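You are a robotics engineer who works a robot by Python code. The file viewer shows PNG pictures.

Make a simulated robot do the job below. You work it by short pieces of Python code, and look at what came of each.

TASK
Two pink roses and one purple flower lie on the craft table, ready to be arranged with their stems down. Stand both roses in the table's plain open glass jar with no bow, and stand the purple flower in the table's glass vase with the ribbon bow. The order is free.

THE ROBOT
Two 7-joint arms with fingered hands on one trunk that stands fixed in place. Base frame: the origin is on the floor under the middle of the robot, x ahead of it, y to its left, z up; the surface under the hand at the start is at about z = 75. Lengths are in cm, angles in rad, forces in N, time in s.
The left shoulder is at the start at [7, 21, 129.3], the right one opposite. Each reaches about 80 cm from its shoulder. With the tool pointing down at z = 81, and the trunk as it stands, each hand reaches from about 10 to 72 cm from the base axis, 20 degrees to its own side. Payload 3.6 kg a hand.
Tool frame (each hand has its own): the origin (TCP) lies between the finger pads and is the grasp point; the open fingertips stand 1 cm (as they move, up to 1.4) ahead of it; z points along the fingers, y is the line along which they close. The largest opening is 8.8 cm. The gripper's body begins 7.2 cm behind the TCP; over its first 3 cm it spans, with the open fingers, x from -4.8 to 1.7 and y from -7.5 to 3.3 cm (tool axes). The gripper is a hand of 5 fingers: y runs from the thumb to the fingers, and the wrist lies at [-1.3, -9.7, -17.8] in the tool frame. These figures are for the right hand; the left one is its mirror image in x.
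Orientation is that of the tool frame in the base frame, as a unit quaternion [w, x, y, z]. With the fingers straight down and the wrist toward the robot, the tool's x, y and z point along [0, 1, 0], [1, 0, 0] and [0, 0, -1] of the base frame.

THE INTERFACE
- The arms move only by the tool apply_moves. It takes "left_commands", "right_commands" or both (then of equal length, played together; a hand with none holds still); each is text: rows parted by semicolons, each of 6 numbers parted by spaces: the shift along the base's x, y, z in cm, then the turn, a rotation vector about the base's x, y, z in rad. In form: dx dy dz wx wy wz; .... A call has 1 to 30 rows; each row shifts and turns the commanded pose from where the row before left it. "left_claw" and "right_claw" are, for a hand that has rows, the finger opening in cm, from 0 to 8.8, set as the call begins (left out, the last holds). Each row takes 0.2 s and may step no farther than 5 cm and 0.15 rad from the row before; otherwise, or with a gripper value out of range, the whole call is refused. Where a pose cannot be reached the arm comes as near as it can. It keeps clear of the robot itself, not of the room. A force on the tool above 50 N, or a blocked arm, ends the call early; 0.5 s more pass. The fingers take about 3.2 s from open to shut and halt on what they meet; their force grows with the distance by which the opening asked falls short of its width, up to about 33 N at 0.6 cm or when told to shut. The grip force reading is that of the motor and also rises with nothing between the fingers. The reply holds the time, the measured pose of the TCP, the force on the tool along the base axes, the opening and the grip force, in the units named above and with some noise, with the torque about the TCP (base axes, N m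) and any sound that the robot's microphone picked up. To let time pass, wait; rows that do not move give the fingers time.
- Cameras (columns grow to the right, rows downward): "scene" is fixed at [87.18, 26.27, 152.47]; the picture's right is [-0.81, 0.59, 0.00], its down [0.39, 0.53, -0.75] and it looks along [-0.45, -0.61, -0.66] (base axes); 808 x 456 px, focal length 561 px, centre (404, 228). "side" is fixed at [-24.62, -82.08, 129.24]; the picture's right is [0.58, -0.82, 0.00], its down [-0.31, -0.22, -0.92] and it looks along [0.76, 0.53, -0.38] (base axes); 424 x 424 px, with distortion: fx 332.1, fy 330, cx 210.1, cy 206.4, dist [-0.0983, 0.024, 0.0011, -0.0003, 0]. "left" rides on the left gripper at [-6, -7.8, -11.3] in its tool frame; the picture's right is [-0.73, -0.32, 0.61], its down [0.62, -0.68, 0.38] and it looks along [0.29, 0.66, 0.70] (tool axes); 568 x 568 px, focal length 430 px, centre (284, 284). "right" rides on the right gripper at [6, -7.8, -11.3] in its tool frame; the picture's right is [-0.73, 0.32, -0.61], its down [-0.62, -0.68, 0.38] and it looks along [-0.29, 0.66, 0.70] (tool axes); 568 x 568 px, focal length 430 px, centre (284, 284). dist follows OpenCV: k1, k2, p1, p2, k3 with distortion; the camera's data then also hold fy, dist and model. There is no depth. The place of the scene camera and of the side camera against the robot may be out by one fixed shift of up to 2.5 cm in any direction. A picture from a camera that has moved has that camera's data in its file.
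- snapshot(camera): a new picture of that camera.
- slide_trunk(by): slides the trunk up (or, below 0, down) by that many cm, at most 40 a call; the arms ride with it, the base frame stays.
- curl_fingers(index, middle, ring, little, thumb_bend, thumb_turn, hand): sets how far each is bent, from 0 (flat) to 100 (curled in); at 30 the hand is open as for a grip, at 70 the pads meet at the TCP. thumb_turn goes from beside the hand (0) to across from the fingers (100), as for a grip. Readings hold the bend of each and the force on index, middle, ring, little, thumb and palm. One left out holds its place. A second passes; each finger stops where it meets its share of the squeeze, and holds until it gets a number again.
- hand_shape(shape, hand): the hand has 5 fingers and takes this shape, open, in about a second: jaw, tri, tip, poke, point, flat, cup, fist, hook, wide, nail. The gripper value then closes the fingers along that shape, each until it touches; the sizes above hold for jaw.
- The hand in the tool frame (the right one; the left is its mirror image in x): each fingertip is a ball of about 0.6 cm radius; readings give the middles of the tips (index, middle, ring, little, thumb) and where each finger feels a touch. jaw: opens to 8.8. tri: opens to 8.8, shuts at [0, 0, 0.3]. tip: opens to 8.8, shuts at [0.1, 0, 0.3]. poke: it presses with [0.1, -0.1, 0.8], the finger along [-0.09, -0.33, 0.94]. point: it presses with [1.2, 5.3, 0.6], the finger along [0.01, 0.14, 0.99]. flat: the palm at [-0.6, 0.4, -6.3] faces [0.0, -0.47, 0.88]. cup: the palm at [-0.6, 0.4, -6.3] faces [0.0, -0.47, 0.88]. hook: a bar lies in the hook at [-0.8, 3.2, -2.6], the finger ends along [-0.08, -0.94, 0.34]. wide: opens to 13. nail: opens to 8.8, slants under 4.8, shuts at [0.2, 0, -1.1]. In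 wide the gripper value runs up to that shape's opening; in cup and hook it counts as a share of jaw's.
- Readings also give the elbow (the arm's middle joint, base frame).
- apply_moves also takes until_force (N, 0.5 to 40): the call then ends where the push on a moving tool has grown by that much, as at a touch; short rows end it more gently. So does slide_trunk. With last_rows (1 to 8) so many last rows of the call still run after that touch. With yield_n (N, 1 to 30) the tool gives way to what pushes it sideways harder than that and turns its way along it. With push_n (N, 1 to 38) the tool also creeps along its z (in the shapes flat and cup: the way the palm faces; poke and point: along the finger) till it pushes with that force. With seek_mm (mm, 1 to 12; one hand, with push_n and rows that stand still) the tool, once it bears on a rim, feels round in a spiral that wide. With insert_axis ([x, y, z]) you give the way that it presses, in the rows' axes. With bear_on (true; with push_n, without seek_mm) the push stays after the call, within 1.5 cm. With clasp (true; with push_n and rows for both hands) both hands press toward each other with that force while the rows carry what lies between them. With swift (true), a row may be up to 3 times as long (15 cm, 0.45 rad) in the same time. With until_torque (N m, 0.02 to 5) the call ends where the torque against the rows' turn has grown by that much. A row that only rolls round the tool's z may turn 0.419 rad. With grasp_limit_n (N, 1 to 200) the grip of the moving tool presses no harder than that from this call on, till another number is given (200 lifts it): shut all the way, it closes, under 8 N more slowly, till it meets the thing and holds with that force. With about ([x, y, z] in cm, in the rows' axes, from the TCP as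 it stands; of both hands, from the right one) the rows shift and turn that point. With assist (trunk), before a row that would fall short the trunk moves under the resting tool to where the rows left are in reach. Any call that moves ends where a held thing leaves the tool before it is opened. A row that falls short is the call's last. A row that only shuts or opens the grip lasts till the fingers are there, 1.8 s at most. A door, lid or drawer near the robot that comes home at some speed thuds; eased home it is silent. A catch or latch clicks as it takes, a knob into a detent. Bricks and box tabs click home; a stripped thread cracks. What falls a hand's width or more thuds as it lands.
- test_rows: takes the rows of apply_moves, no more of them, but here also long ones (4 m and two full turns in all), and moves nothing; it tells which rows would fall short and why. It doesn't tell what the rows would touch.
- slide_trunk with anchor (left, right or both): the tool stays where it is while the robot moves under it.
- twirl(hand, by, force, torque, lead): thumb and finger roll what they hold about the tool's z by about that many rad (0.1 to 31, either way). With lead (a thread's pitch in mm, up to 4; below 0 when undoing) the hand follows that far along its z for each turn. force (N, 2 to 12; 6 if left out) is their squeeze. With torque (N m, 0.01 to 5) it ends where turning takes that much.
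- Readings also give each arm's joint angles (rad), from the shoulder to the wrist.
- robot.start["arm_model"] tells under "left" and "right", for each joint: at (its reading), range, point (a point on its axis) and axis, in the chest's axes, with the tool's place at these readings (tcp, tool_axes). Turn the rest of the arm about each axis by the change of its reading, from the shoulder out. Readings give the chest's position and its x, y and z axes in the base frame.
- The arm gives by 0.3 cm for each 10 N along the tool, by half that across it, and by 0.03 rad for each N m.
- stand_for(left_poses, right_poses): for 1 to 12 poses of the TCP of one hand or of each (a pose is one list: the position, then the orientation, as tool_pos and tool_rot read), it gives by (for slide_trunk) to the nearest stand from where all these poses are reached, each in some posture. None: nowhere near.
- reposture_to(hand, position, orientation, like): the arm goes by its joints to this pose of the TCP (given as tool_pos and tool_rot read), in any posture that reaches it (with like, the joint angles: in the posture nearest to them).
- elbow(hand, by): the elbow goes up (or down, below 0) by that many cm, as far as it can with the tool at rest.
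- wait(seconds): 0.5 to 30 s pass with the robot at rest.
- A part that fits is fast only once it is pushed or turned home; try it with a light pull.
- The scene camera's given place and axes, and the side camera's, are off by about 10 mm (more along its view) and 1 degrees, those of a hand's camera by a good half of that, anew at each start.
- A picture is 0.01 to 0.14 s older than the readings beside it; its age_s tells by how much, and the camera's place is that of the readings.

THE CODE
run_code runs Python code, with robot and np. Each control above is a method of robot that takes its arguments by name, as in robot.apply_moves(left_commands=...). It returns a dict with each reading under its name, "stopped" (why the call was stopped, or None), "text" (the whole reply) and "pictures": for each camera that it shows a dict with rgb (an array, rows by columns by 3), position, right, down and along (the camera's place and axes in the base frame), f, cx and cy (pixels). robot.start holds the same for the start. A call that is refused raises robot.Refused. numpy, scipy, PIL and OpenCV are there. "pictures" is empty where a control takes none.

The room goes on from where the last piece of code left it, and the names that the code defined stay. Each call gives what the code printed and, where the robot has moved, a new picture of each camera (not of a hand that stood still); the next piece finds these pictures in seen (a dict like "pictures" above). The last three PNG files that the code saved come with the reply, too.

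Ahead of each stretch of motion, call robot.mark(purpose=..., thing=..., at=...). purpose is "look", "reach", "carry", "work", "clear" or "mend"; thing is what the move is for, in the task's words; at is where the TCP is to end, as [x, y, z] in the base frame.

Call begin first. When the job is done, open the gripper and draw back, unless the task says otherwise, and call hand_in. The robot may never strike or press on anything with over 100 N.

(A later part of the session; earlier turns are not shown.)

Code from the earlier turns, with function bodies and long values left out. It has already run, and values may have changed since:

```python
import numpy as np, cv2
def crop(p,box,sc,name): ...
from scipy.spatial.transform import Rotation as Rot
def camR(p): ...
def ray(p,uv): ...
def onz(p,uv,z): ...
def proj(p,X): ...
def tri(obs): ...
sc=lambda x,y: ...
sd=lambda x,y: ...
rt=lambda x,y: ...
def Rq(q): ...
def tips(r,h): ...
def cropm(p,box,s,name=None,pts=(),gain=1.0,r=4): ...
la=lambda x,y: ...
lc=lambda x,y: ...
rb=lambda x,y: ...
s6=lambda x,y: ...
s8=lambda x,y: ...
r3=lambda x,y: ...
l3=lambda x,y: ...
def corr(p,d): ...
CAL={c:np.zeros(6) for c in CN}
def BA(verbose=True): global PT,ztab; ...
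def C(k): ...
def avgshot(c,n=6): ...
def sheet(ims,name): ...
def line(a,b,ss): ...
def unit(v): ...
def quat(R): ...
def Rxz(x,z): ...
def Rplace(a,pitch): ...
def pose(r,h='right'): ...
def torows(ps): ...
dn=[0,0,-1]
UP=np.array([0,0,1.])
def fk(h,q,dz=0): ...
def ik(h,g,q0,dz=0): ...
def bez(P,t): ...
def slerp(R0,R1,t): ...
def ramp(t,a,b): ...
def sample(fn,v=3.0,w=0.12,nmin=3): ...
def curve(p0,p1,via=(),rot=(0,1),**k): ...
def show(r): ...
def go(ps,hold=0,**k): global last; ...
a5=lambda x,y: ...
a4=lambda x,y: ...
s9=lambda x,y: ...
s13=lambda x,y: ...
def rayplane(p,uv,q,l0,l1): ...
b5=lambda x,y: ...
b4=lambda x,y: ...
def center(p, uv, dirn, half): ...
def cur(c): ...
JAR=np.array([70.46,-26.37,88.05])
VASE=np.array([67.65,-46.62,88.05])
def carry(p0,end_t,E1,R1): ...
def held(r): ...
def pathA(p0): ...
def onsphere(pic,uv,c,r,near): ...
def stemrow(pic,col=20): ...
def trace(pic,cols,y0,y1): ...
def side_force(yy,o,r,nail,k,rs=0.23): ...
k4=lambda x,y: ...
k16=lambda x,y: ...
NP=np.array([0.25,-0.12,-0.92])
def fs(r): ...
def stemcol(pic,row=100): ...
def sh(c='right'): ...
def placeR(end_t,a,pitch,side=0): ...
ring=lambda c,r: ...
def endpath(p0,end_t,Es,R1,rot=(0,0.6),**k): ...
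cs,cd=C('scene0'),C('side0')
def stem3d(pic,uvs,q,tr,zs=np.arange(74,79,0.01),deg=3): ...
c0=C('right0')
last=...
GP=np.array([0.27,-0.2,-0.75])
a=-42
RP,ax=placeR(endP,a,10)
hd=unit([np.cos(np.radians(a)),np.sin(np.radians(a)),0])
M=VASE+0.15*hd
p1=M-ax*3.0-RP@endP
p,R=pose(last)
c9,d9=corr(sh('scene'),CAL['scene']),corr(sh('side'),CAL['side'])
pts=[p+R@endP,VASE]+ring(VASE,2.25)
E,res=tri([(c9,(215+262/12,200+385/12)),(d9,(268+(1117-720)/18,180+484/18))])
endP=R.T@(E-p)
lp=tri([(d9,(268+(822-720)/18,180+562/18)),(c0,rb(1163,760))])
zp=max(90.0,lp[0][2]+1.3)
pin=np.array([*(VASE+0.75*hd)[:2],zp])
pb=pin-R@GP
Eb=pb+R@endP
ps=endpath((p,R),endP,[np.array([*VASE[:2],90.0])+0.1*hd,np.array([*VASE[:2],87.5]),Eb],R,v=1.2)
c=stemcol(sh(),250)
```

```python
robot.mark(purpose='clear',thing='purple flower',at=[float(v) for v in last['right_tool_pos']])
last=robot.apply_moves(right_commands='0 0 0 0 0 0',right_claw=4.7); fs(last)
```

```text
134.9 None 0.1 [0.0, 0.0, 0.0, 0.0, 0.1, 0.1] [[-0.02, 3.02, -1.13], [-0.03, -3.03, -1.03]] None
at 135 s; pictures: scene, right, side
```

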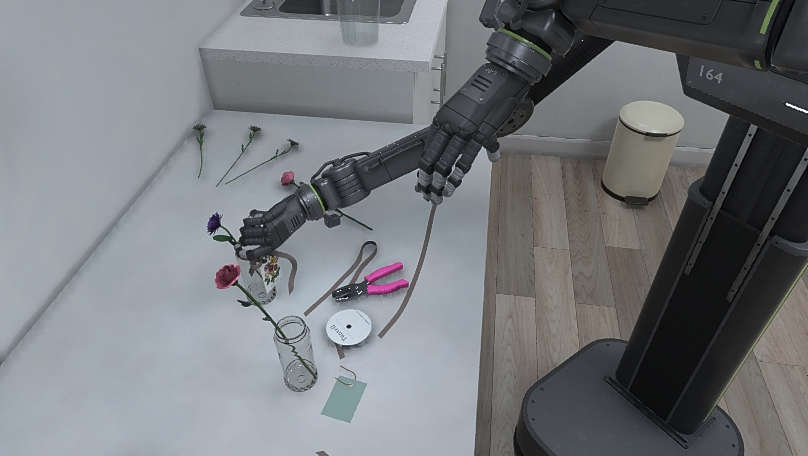

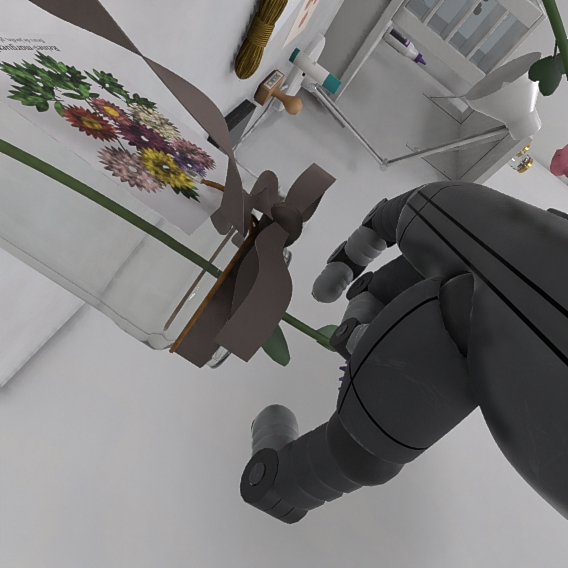

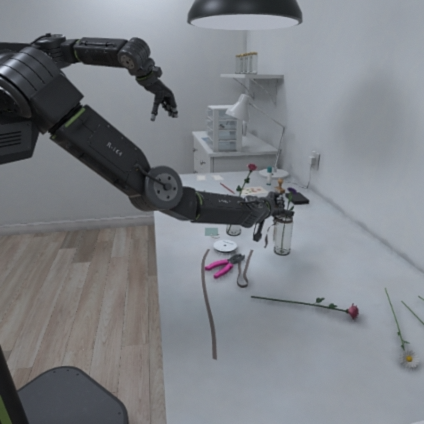

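```python
k11=lambda x,y:(270+x/11,160+y/11); j11=lambda u,v:(245+u/11,285+(v-880)/11)
eB=PT['B_end']
trs=np.array([center(cd,j11(x,y),(1,0.13),3.5)[0] for x,y in[(120,1015),(250,1033),(400,1053),(500,1066),(600,1079),(700,1092),(850,1115),(890,1122),(1030,1148),(1080,1158)]])
uvs=[center(cs,k11(x,y),(1,0.55),4)[0] for x,y in[(1080,742),(930,660),(740,557),(600,483),(500,424)]]+[k11(x,y) for x,y in[(385,352),(372,342),(315,300),(280,275)]]
SB=stem3d(cs,uvs,cd,trs)
for X in SB: print(round(np.linalg.norm(X-eB),1),X)
d=unit([*(SB[4]-SB[7])[:2],0]); RB=Rxz(d,dn); o=SB[5]+d*(np.linalg.norm(SB[5]-eB)-18.7); print(d,o)
for n,u,v in[('low tip',(392,335),(876,1024)),('low mid',(435,370),(812,1045)),('up tip',(335,243),(1014,1112)),('up mid',(372,288),(955,1110))]:
    X,r_=tri([(cs,k11(*u)),(cd,j11(*v))]); print(n,X,r_,RB.T@(X-o))
p,R=pose(last); pre=o-RB@NP; pre[2]=80
for dz in(-12,-15,-18,-22):
    g=(np.array([*pre[:2],75.3]),RB); q,e=ik('right',g,np.array(last['right_joint angles']),dz); P_=fk('right',q,dz)[2]; print(dz,q,round(e,2),np.linalg.norm(P_[5]-P_[1]))
```

```text
1.0 [ 41.48 -50.58  75.29]
4.7 [ 42.57 -54.16  75.5 ]
9.6 [ 44.06 -58.74  75.79]
13.2 [ 45.17 -62.21  76.  ]
16.0 [ 45.93 -64.87  76.16]
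19.4 [ 46.67 -68.17  76.37]
19.8 [ 46.74 -68.57  76.41]
21.6 [ 47.05 -70.4   76.52]
22.8 [ 47.24 -71.55  76.56]
[-0.2   0.98  0.  ] [ 46.54 -67.51  76.37]
low tip [ 47.29 -66.65  78.16] [0.2, 0.2] [ 0.7   0.9  -1.79]
low mid [ 46.79 -65.59  77.55] [0.0, 0.0] [ 1.83  0.63 -1.18]
up tip [ 46.52 -70.21  77.86] [0.03, 0.03] [-2.64 -0.56 -1.49]
up mid [ 46.42 -68.97  77.43] [0.04, 0.04] [-1.41 -0.41 -1.06]
-12 [ 0.81  0.98 -0.98  0.19 -0.87  0.93  1.68] 2.69 60.08885992431957
-15 [ 0.86  1.01 -0.92  0.19 -0.98  1.    1.72] 1.75 60.0888479316781
-18 [ 0.92  1.03 -0.87  0.2  -1.1   1.06  1.76] 0.93 60.08881953325299
-22 [ 1.    1.06 -0.85  0.22 -1.2   1.13  1.82] 0.03 60.08190225264179
at 135 s; pictures: none, as the robot has not moved
```

```python
o=SB[5]+d*(np.linalg.norm(SB[5]-eB)-18.3); pre=o-RB@NP; pre[2]=80.3
p,R=pose(last); mid=np.array([48.0,-58.5,87.5])
ps=curve((p,R),(mid,RB),via=[p-hd*15+[0,0,4],mid+[2,10,5]],rot=(0.1,1),v=3.0,w=0.125)
for q,Q in ps[::3]: print(q,'cam',q+Q@[6,-7.8,-11.3],'wrist',q+Q@[-1.3,-9.7,-17.8],'index',q+Q@[0,4,-1])
robot.mark(purpose='reach',thing='pink rose',at=[float(v) for v in o-RB@NP])
go(ps)
last=robot.slide_trunk(by=-28,anchor='right'); show(last)
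go(curve(pose(last),(pre,RB),via=[pre+[0.3,2,4]],v=2.5))
```

```text
[ 68.86 -47.49  90.2 ] cam [ 54.46 -45.25  86.72] wrist [ 49.67 -43.08  95.18] index [ 70.8  -43.85  90.24]
[ 64.03 -44.3   91.64] cam [ 49.6  -41.65  88.59] wrist [ 45.04 -39.75  97.23] index [ 66.04 -40.7   91.78]
[ 57.62 -44.02  92.42] cam [ 43.51 -39.    92.91] wrist [ 40.56 -39.36 102.41] index [ 60.17 -40.88  93.21]
[ 53.59 -46.75  91.94] cam [ 40.68 -40.62  96.42] wrist [ 39.09 -43.57 105.8 ] index [ 56.7  -44.31  93.11]
[ 50.45 -51.31  90.54] cam [ 39.46 -45.48  98.89] wrist [ 38.76 -51.01 107.14] index [ 54.05 -49.71  91.78]
[ 48.19 -57.62  87.93] cam [ 39.17 -53.14  99.03] wrist [ 38.76 -60.53 105.69] index [ 52.09 -56.76  88.96]
stopped: None
clock: 139.3
left_tool_pos: [53.44, -10.77, 117.58]
right_tool_pos: [47.95, -58.43, 87.48]
right_tool_rot: [0.002, 0.634, 0.773, 0.0]
right_wrist_force: [0.4, 1.0, 0.3]
right_moment: [-0.03, 0.02, -0.03]
right_grip_width: 4.88
right_finger_force: 0.0
right_shape: nail
right_bend: [55.0, 93.0, 95.0, 96.0, 38.0, 100.0]
right_finger forces: [0.0, 0.1, 0.1, 0.1, 0.1, 0.0]
right_fingertips: [[-0.02, 3.02, -1.13], [-0.73, -0.32, -3.98], [-2.1, -0.59, -4.66], [-3.05, -0.7, -5.18], [-0.03, -3.03, -1.03]]
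right_joint angles: [0.41, 1.141, -0.641, 0.908, 1.916, -0.7, -0.942]
right_elbow: [14.78, -48.17, 116.86]
right joints allow a turn about the tool's z of: [0.175, -0.349]
trunk travel left (down, up): [-82.8, 11.2]
chest position: [0.43, -0.17, 129.24]
stopped: None
clock: 144.3
left_tool_pos: [53.21, -10.76, 89.59]
right_tool_pos: [47.96, -58.43, 87.51]
right_tool_rot: [0.003, 0.634, 0.773, 0.0]
right_wrist_force: [-0.5, 0.1, -0.5]
right_moment: [-0.01, -0.01, -0.03]
right_grip_width: 4.88
right_finger_force: 0.1
right_shape: nail
right_bend: [55.0, 93.0, 95.0, 96.0, 38.0, 100.0]
right_finger forces: [0.1, 0.1, 0.0, 0.1, 0.1, 0.0]
right_fingertips: [[-0.02, 3.02, -1.13], [-0.73, -0.32, -3.98], [-2.1, -0.59, -4.66], [-3.05, -0.7, -5.18], [-0.03, -3.03, -1.03]]
right_joint angles: [0.681, 1.492, -0.452, 1.293, 1.726, -1.185, -0.473]
right_elbow: [11.08, -51.54, 99.83]
trunk travel left (down, up): [-54.8, 39.2]
chest position: [0.23, -0.3, 101.3]
stopped: None
clock: 146.3
left_tool_pos: [53.22, -10.74, 89.54]
right_tool_pos: [46.66, -67.28, 80.29]
right_tool_rot: [-0.001, 0.633, 0.774, 0.002]
right_wrist_force: [1.0, -0.4, 1.0]
right_moment: [0.01, -0.01, 0.02]
right_grip_width: 4.88
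right_finger_force: 0.1
right_shape: nail
right_bend: [55.0, 93.0, 95.0, 96.0, 38.0, 100.0]
right_finger forces: [0.0, 0.0, 0.0, 0.1, 0.0, 0.0]
right_fingertips: [[-0.02, 3.02, -1.13], [-0.73, -0.32, -3.98], [-2.1, -0.59, -4.66], [-3.05, -0.7, -5.18], [-0.03, -3.03, -1.03]]
right_joint angles: [0.82, 1.278, -0.442, 0.74, 1.649, -1.274, -0.929]
right_elbow: [16.24, -50.02, 96.52]
right joints allow a turn about the tool's z of: [1.571, -0.175]
trunk travel left (down, up): [-54.8, 39.2]
chest position: [0.25, -0.31, 101.3]
at 146 s; pictures: scene, right, left, side
```

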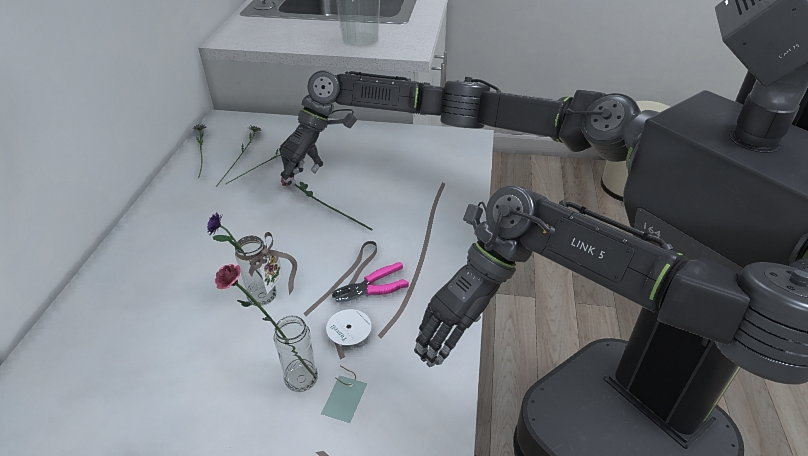

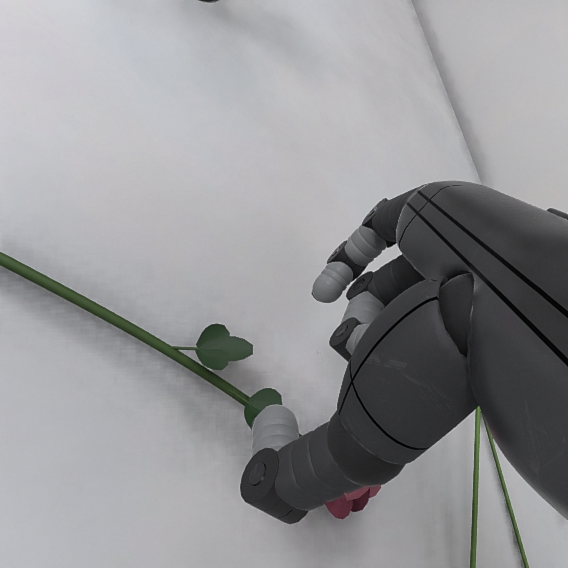

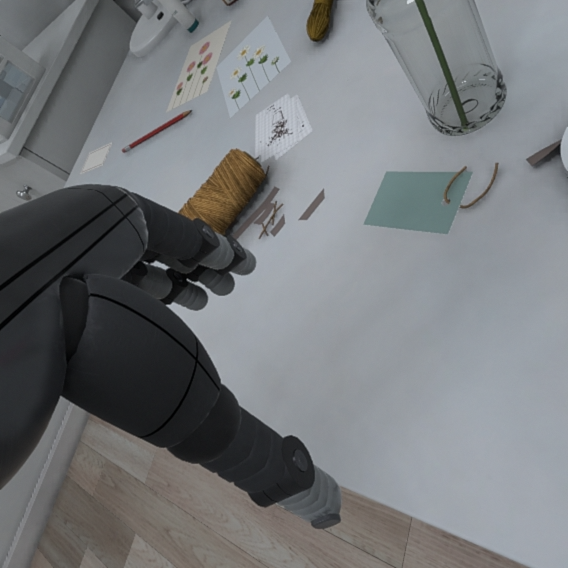

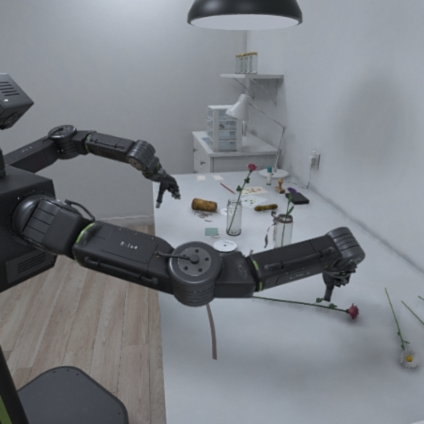

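```python
cr=corr(avgshot('right',6),CAL['right']); c8=corr(avgshot('scene',6),CAL['scene']); d8=corr(avgshot('side',6),CAL['side']); p,R=pose(last)
tr=np.vstack([trace(cr,range(10,165,5),240,370),trace(cr,range(222,243,3),374,410)])
S1=stem3d(cs,uvs[1:7],cr,tr); S2=stem3d(cd,trs[1:8],cr,tr)
for X in S1: print('scene+hand',round(np.linalg.norm(X-eB),1),X,R.T@(X-p))
for X in S2: print('side+hand',round(np.linalg.norm(X-eB),1),X,R.T@(X-p))
for X in SB[1:8]: print('scene+side',round(np.linalg.norm(X-eB),1),X,R.T@(X-p))
cropm(cr,(130,290,330,470),6,'a.png',list(SB)+[o],1.6)
hA=tri([(c8,(227.5,276)),(d8,(252.5,167.5))]); print('rose A head',hA,hA[0]-JAR)
cl=cur('left'); print('rose A end',onz(cl,(465,126),75.6)-JAR)
GP=np.array([0.27,-0.2,-0.75]); g=o-RB@NP; endB=RB.T@(eB-g); print(endB)
for a in(-25,-10,5,20):
    Rp,ax=placeR(endB,a,5); hd=unit([np.cos(np.radians(a)),np.sin(np.radians(a)),0]); p1=JAR-ax*3.5-Rp@endB; g4=g+UP*4
    ps=curve((g4,RB),(p1,Rp),via=[g4+[0,12,18],p1+[-16,-6,1]],rot=(0,0.9),v=4.5,w=0.2)
    print(a,robot.test_rows(right_commands=torows([(p,R),(g,RB)]+ps+[(p1+ax*8,Rp),(p1+ax*15.5,Rp)]))['text'])
```

```text
scene+hand 4.7 [ 42.59 -54.1   75.55] [13.7  -1.38  4.79]
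scene+hand 9.6 [ 44.03 -58.8   75.73] [ 8.81 -0.91  4.59]
scene+hand 13.3 [ 45.14 -62.27  75.95] [ 5.2  -0.5   4.36]
scene+hand 16.0 [ 45.89 -64.94  76.1 ] [ 2.43 -0.29  4.2 ]
scene+hand 19.4 [ 46.63 -68.26  76.29] [-0.97 -0.23  4.  ]
scene+hand 19.9 [ 46.7  -68.67  76.33] [-1.39 -0.24  3.95]
side+hand 4.3 [ 42.57 -53.68  75.37] [14.12 -1.32  4.98]
side+hand 7.8 [ 43.43 -57.1   75.73] [10.6  -1.15  4.6 ]
side+hand 10.1 [ 44.14 -59.28  75.87] [ 8.32 -0.9   4.45]
side+hand 12.4 [ 44.8  -61.45  76.08] [ 6.06 -0.68  4.23]
side+hand 14.6 [ 45.45 -63.6   76.19] [ 3.83 -0.46  4.11]
side+hand 18.0 [ 46.26 -66.81  76.38] [ 0.52 -0.31  3.91]
side+hand 18.8 [ 46.44 -67.67  76.41] [-0.36 -0.3   3.88]
scene+side 4.7 [ 42.57 -54.16  75.5 ] [13.66 -1.42  4.84]
scene+side 9.6 [ 44.06 -58.74  75.79] [ 8.87 -0.86  4.53]
scene+side 13.2 [ 45.17 -62.21  76.  ] [ 5.25 -0.47  4.31]
scene+side 16.0 [ 45.93 -64.87  76.16] [ 2.49 -0.25  4.14]
scene+side 19.4 [ 46.67 -68.17  76.37] [-0.89 -0.17  3.92]
scene+side 19.8 [ 46.74 -68.57  76.41] [-1.3  -0.18  3.87]
scene+side 21.6 [ 47.05 -70.4   76.52] [-3.15 -0.24  3.76]
rose A head (array([ 76.01, -29.96,  99.42]), [0.08, 0.08]) [ 5.55 -3.59 11.37]
rose A end [ -1.58   1.42 -12.45]
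[18.45 -1.78  0.16]
-25 every row is in reach
right fingertips at the last pose, as now bent (base frame): [[72.0, -23.7, 94.8], [68.1, -25.5, 95.6], [67.4, -25.7, 97.0], [67.0, -25.7, 98.1], [69.5, -29.1, 94.3]]
-10 every row is in reach
right fingertips at the last pose, as now bent (base frame): [[71.3, -23.4, 94.8], [67.9, -26.2, 95.6], [67.4, -26.5, 97.1], [67.0, -26.6, 98.1], [70.2, -29.2, 94.3]]
5 every row is in reach
right fingertips at the last pose, as now bent (base frame): [[70.4, -23.2, 94.8], [67.9, -26.8, 95.6], [67.5, -27.3, 97.1], [67.1, -27.5, 98.1], [70.9, -29.2, 94.3]]
20 every row is in reach
right fingertips at the last pose, as now bent (base frame): [[69.6, -23.4, 94.8], [68.1, -27.5, 95.6], [67.8, -28.0, 97.1], [67.5, -28.3, 98.1], [71.6, -29.0, 94.3]]
at 151 s; pictures: scene, side, a.png
```

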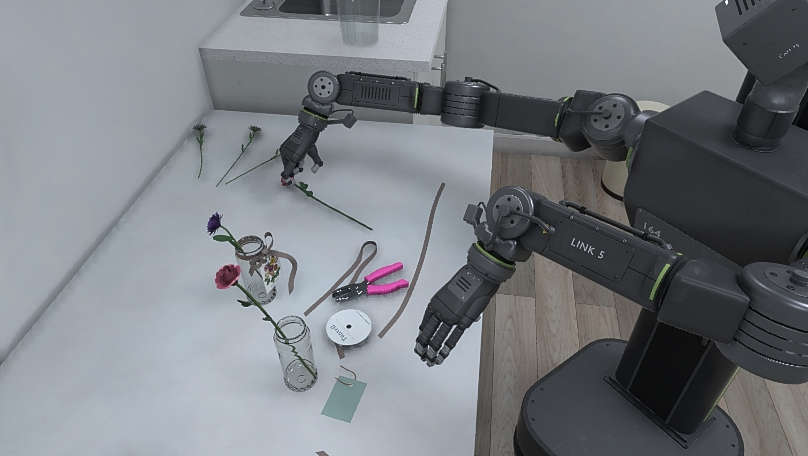

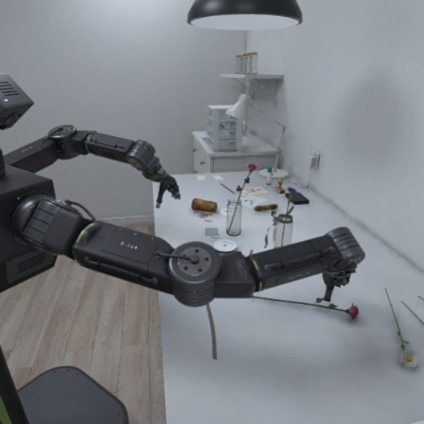

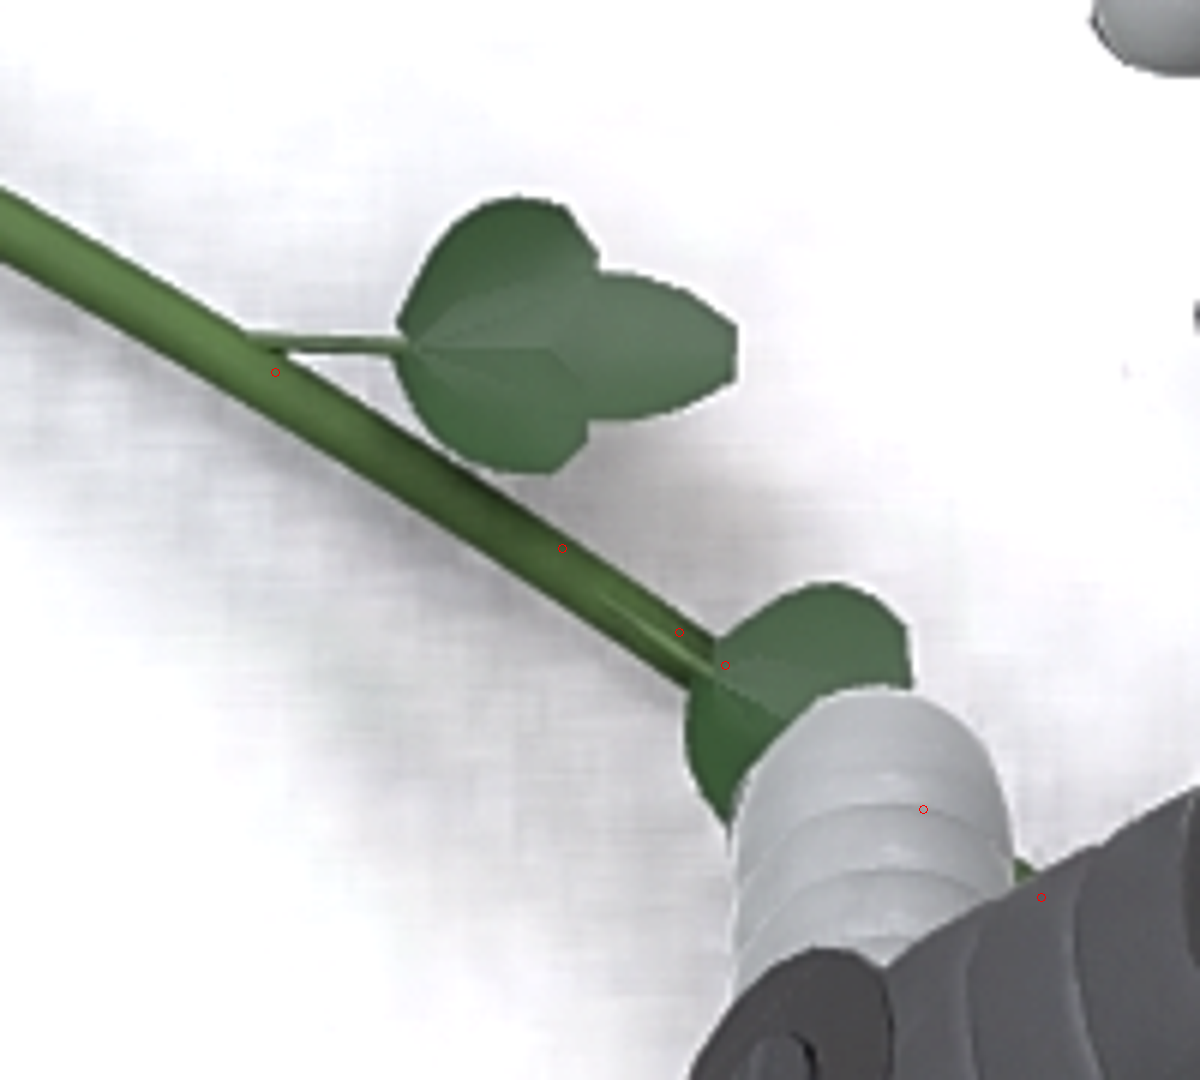

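```python
sp=p+R@np.array([0.4,-0.27,0]); sp[2]=76.3
tgt=sp-RB@np.array([0.27,-0.17,-0.97]); print(sp,tgt)
robot.mark(purpose='reach',thing='pink rose',at=[float(v) for v in tgt])
go(curve(pose(last),(tgt,RB),v=0.5),right_claw=3.0,until_force=2.5)
p,R=pose(last); st=R.T@(sp-p); print('stem in tool',st); pr=corr(sh(),CAL['right']); i1=cropm(pr,(220,270,370,440),5,None,[sp],1.6)
u=proj(pr,sp); cc=center(pr,u,(1,0.68),12); print(u,cc)
if abs(st[2]+0.97)<0.14 and max(last['right_finger forces'])<1.5 and np.linalg.norm(cc[0]-u)<4.5:
    last=robot.apply_moves(right_commands='0 0 0 0 0 0; 0 0 0 0 0 0; 0 0 0 0 0 0',right_claw=0,grasp_limit_n=3); fs(last)
sheet([i1,cropm(corr(sh(),CAL['right']),(220,270,370,440),5,None,[sp],1.6)],'a.png')
```

```text
[ 46.32 -66.94  76.3 ] [ 46.54 -67.17  75.33]
stopped: None
clock: 153.9
left_tool_pos: [53.21, -10.75, 89.54]
right_tool_pos: [46.62, -67.19, 75.36]
right_tool_rot: [-0.001, 0.633, 0.774, 0.001]
right_wrist_force: [0.9, -0.1, -0.3]
right_moment: [0.01, 0.02, -0.02]
right_grip_width: 3.05
right_finger_force: 0.1
right_shape: nail
right_bend: [66.0, 93.0, 95.0, 96.0, 48.0, 100.0]
right_finger forces: [0.0, 0.0, 0.0, 0.1, 0.0, 0.1]
right_fingertips: [[0.13, 2.11, -1.05], [-0.73, -0.32, -3.98], [-2.1, -0.59, -4.66], [-3.05, -0.7, -5.18], [0.1, -2.03, -1.05]]
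right_joint angles: [0.735, 1.25, -0.489, 0.696, 1.747, -1.168, -1.0]
right_elbow: [16.28, -49.92, 94.83]
right joints allow a turn about the tool's z of: [1.745, -0.175]
trunk travel left (down, up): [-54.8, 39.2]
chest position: [0.25, -0.31, 101.25]
stem in tool [ 0.31 -0.25 -0.94]
[293.26 345.91] (array([292.7 , 346.74]), np.float64(11.999999999999957))
156.0 None 2.5 [2.8, 0.0, 0.0, 0.0, 3.0, 0.1] [[0.39, 0.26, -1.1], [0.19, -0.99, -1.14]] [[0.43, -0.12, -0.93], None, None, None, [0.18, -0.56, -1.13]]
at 156 s; pictures: scene, right, side, a.png
```

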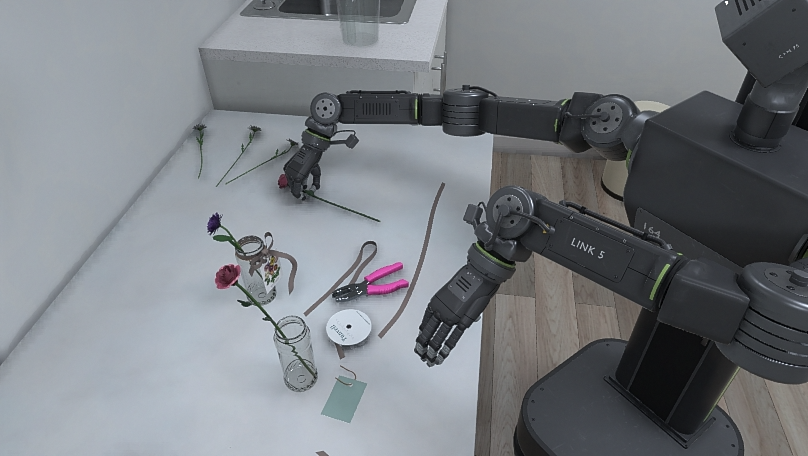

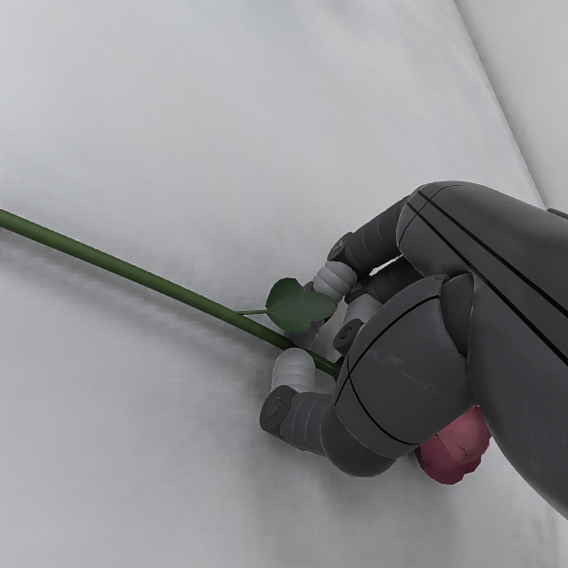

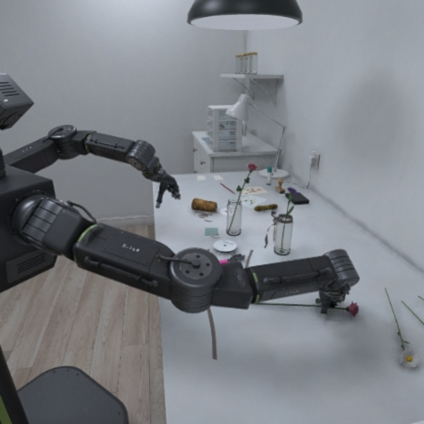

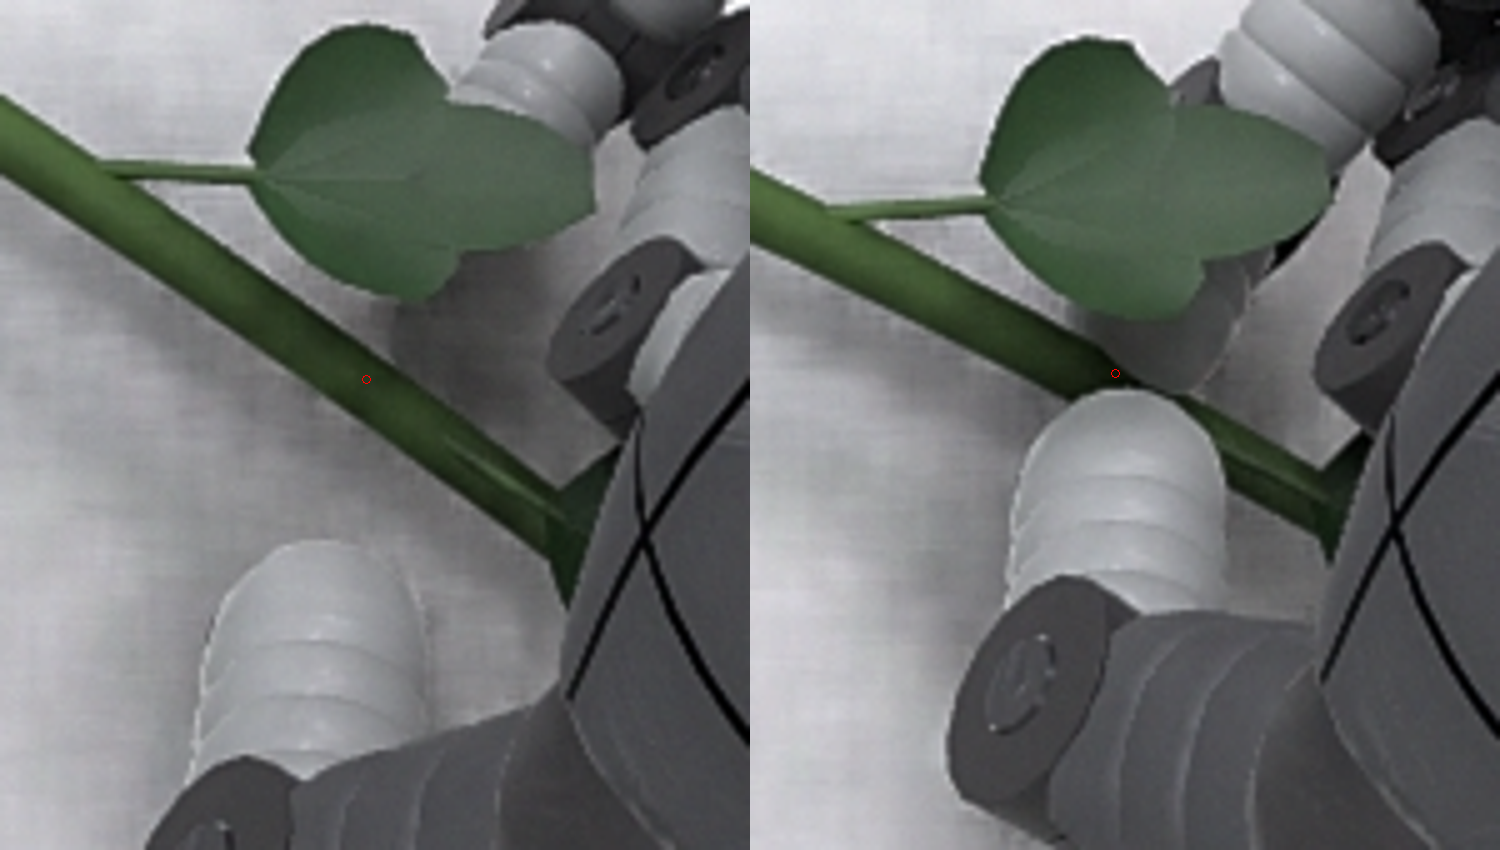

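```python
robot.mark(purpose='carry',thing='pink rose',at=[float(v) for v in np.array(last['right_tool_pos'])+[0,0,5]])
last=robot.apply_moves(right_commands='; '.join(['0 0 0 0 0 0']*2+['0 0 0.2 0 0 0','0 0 0.4 0 0 0']+['0 0 0.62 0 0 0']*7),grasp_limit_n=8); fs(last); print([stemcol(sh(),250) for i in range(6)])
```

```text
159.0 None 7.2 [7.9, 0.0, 0.1, 0.0, 8.4, 0.0] [[0.31, 0.15, -1.06], [0.2, -0.8, -1.26]] [[0.19, -0.14, -0.74], None, None, None, [0.25, -0.54, -0.74]]
[128.0, 128.0, 128.0, 128.0, 128.0, 128.0]
at 160 s; pictures: scene, right, side
```

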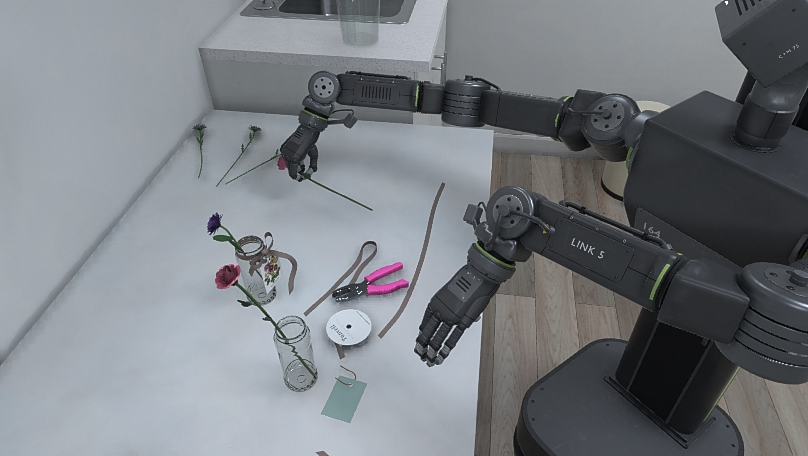

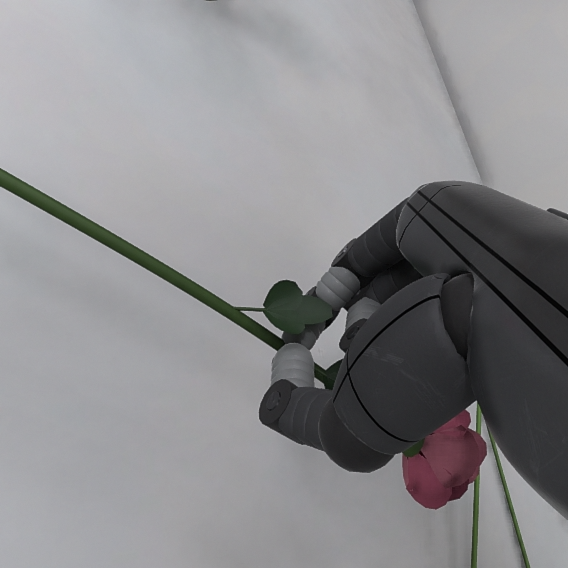

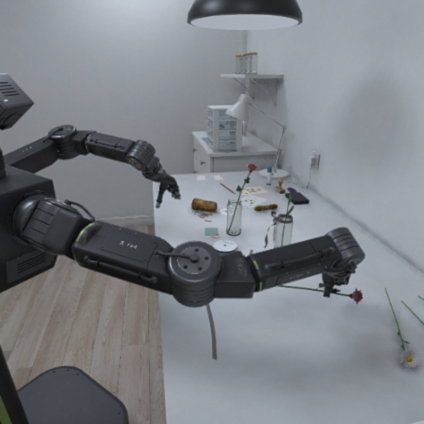

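```python
p,R=pose(last); GP=np.array([0.25,-0.33,-0.76]); cr=cur('right')
Xe=rayplane(cur('scene'),(372.5,210),cr,center(cr,(20,190),(1,0.55),18)[0],center(cr,(100,234),(1,0.55),18)[0]); endB=R.T@(Xe-p); print(endB,np.linalg.norm(endB-GP))
endB=GP+unit(endB-GP)*18.2
U=unit([0.82,-0.57,0]); V=np.array([0.57,0.82,0]); ax=unit(-UP*12.4-0.95*V)
def alignR(R0,end_t,want):
    have=unit(R0@(end_t-GP)); c=np.cross(have,want); return Rot.from_rotvec(unit(c)*np.arcsin(np.linalg.norm(c))).as_matrix()@R0
Rp=alignR(Rplace(0,0),endB,ax); M=JAR+0.6*V-0.3*U; p1=M-ax*3.8-0.5*U-Rp@endB
ps=curve((p,R),(p1,Rp),via=[p+[0,12,19],p1+[-15,-6,1]],rot=(0,0.9),v=2.6,w=0.11)
print(len(ps),[(q+Q@endB).round(1) for q,Q in ps[::3]])
for q,Q in ps:
    e=q+Q@endB; assert e[2]>78 and np.linalg.norm((e-VASE)[:2])>11 and (np.linalg.norm((e-JAR)[:2])>8 or e[2]>90.3)
robot.mark(purpose='carry',thing='pink rose',at=[float(v) for v in p1+ax*15.8])
assert held(last) and abs(stemcol(sh(),250)-128)<25
go(ps); print(stemcol(sh(),250))
p,R=pose(last); c9,d9=corr(sh('scene'),CAL['scene']),corr(sh('side'),CAL['side']); pts=[p+R@endB,JAR]
sheet([cropm(c9,(250,275,310,345),12,None,pts,1.3),cropm(d9,(220,160,258,210),18,None,pts,1.3)],'a.png')
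```

```text
[18.17 -2.48  0.23] 18.07609283640494
28 [array([ 40.4, -49.9,  80. ]), array([ 39.7, -47.4,  82.9]), array([ 39.1, -43.6,  85.8]), array([ 39.5, -40.1,  87.5]), array([ 41.4, -37.2,  88.3]), array([ 45.1, -34.8,  88.9]), array([ 50.7, -32.6,  89.7]), array([ 57.8, -30.2,  90.7]), array([ 65.9, -27.6,  91.8]), array([ 70.3, -25.2,  91.8])]
stopped: None
clock: 165.6
left_tool_pos: [53.24, -10.7, 89.53]
right_tool_pos: [71.88, -23.68, 110.16]
right_tool_rot: [0.671, 0.022, 0.741, 0.017]
right_wrist_force: [0.3, -0.8, -0.6]
right_moment: [0.06, 0.01, -0.02]
right_grip_width: 0.0
right_finger_force: 7.8
right_shape: nail
right_bend: [76.0, 100.0, 100.0, 100.0, 50.0, 100.0]
right_finger forces: [8.7, 0.1, 0.1, 0.1, 8.4, 0.0]
right_fingertips: [[0.31, 0.15, -1.06], [-0.69, -0.2, -4.93], [-2.04, -0.39, -5.43], [-3.09, -0.46, -5.85], [0.23, -0.9, -1.18]]
right_touch: [[0.19, -0.09, -0.64], -, -, -, [0.3, -0.51, -0.73]]
right_joint angles: [1.227, 0.674, -0.524, 1.384, 1.431, -0.794, -1.773]
right_elbow: [31.42, -39.04, 95.11]
right joints allow a turn about the tool's z of: [1.745, -3.665]
trunk travel left (down, up): [-54.8, 39.2]
chest position: [0.41, -0.16, 101.23]
128.5
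at 166 s; pictures: scene, right, side, a.png
```

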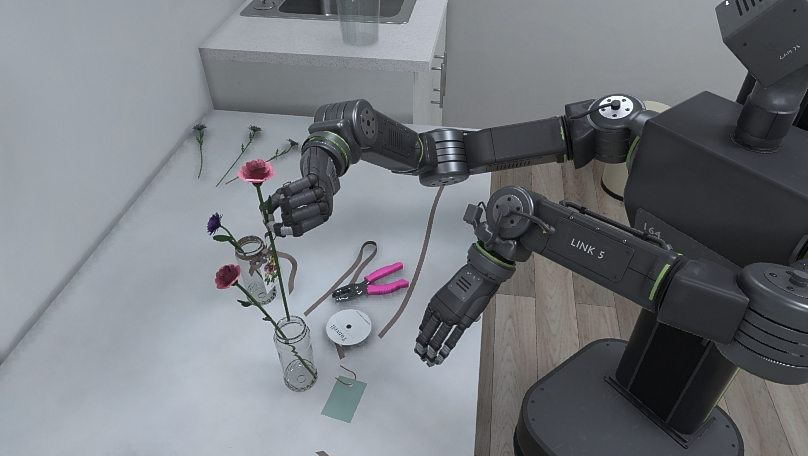

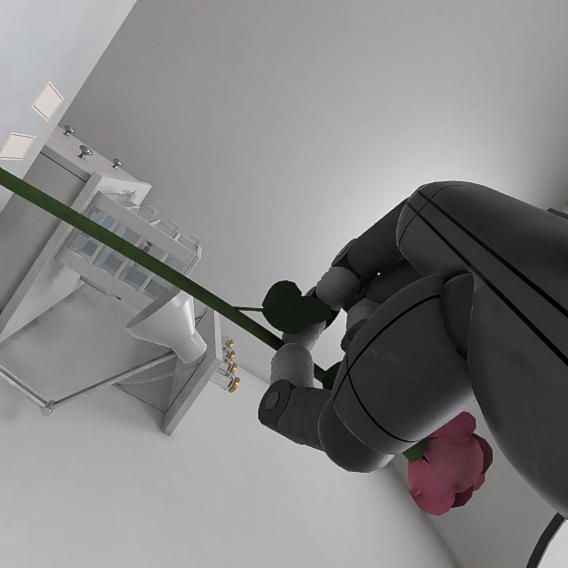

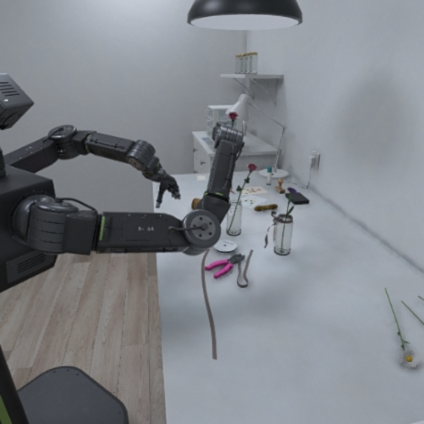

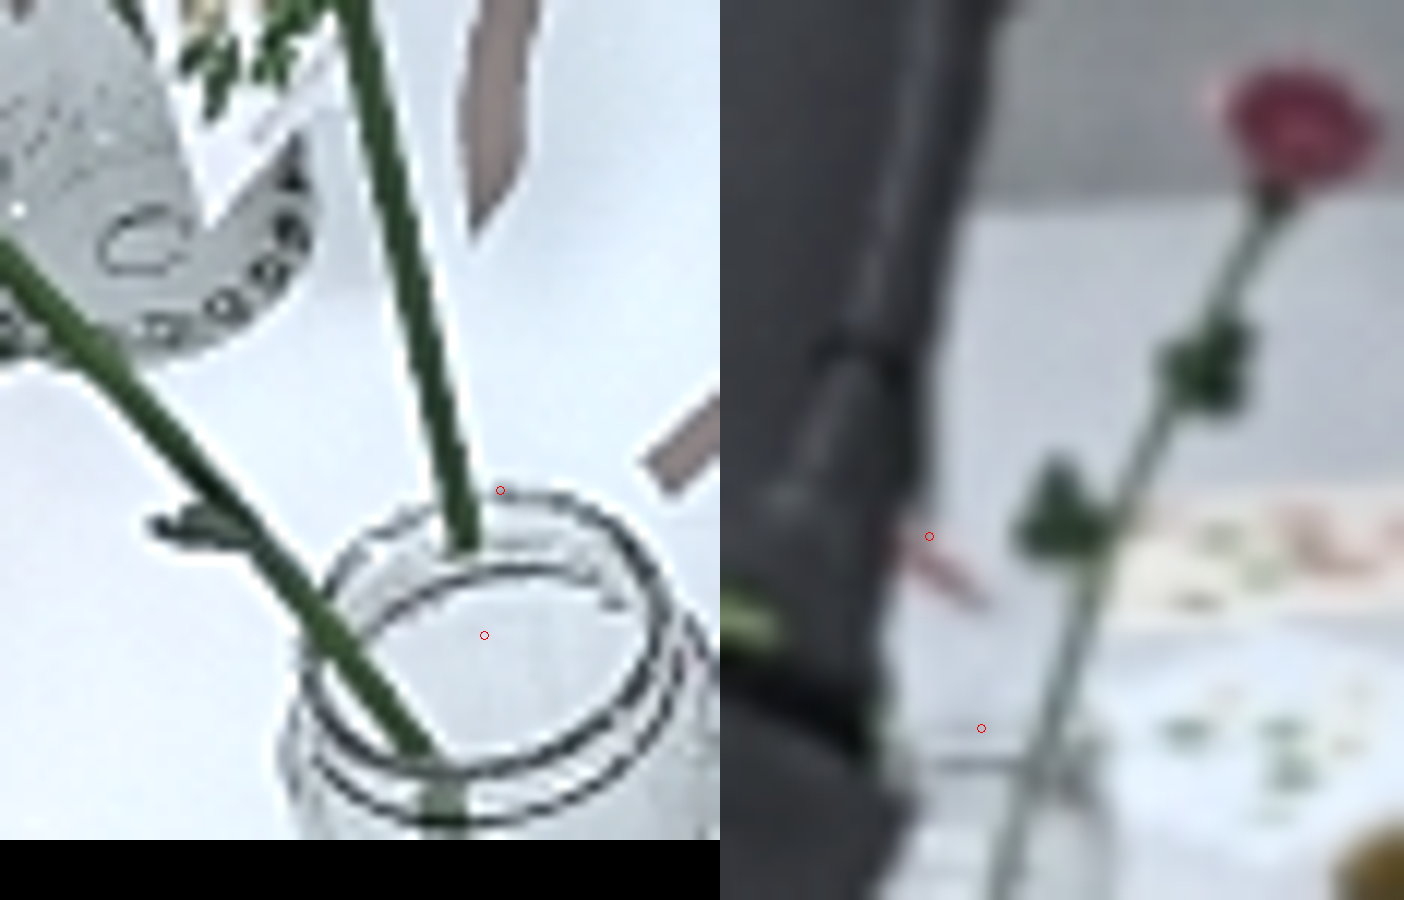

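```python
E=onsphere(c9,(250+463/12,275+546/12),p+R@GP,18.15,p+R@endB); endB=R.T@(E-p); print(E-JAR,endB)
lf=tri([(c9,(250+200/12,275+525/12)),(d9,(220+(1060-720)/18,160+520/18))]); print('leaf A',lf[0]-JAR,lf[1],(lf[0]-JAR)@U,(lf[0]-JAR)@V)
Rp=alignR(Rplace(0,0),endB,ax); M=JAR+0.7*V-0.5*U
ps=endpath((p,R),endB,[M-ax*2.5,M+ax*2.0],Rp,v=1.1,w=0.04)
print([(q+Q@endB-JAR) for q,Q in ps]); assert abs(stemcol(sh(),250)-128.5)<5
robot.mark(purpose='carry',thing='pink rose',at=[float(v) for v in ps[-1][0]+ax*10])
go(ps)
p,R=pose(last); c9,d9=corr(sh('scene'),CAL['scene']),corr(sh('side'),CAL['side']); pts=[p+R@endB]
sheet([cropm(c9,(250,275,320,355),10,None,pts,1.3),cropm(d9,(215,160,260,225),14,None,pts,1.3)],'a.png')
```

```text
[0.58 1.71 3.78] [18.24 -1.99  0.98]
leaf A [ 2.76 -0.24  3.69] [0.24, 0.24] 2.4078777461822494 1.375419529417474
[array([0.58, 1.71, 3.78]), array([0.48, 1.56, 3.47]), array([0.34, 1.36, 2.85]), array([0.19, 1.16, 1.9 ]), array([0.09, 1.01, 0.94]), array([ 0.01,  0.89, -0.03]), array([-0.05,  0.8 , -1.01]), array([-0.08,  0.76, -1.67]), array([-0.1 ,  0.73, -1.99])]
stopped: None
clock: 170.3
left_tool_pos: [53.24, -10.69, 89.53]
right_tool_pos: [71.98, -24.29, 104.38]
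right_tool_rot: [0.658, 0.014, 0.753, 0.006]
right_wrist_force: [-0.6, -0.2, 0.4]
right_moment: [-0.01, 0.01, 0.0]
right_grip_width: 0.0
right_finger_force: 8.2
right_shape: nail
right_bend: [76.0, 100.0, 100.0, 100.0, 50.0, 100.0]
right_finger forces: [9.1, 0.0, 0.1, 0.0, 8.4, 0.1]
right_fingertips: [[0.31, 0.15, -1.06], [-0.69, -0.2, -4.93], [-2.13, -0.28, -5.56], [-3.09, -0.46, -5.85], [0.23, -0.9, -1.18]]
right_touch: [[0.15, -0.19, -0.75], -, -, -, [0.26, -0.44, -0.76]]
right_joint angles: [1.114, 0.712, -0.543, 1.419, 1.463, -0.737, -1.822]
right_elbow: [29.81, -40.0, 93.02]
right joints allow a turn about the tool's z of: [1.745, -3.665]
trunk travel left (down, up): [-54.8, 39.2]
chest position: [0.37, -0.15, 101.23]
at 171 s; pictures: scene, right, side, a.png
```

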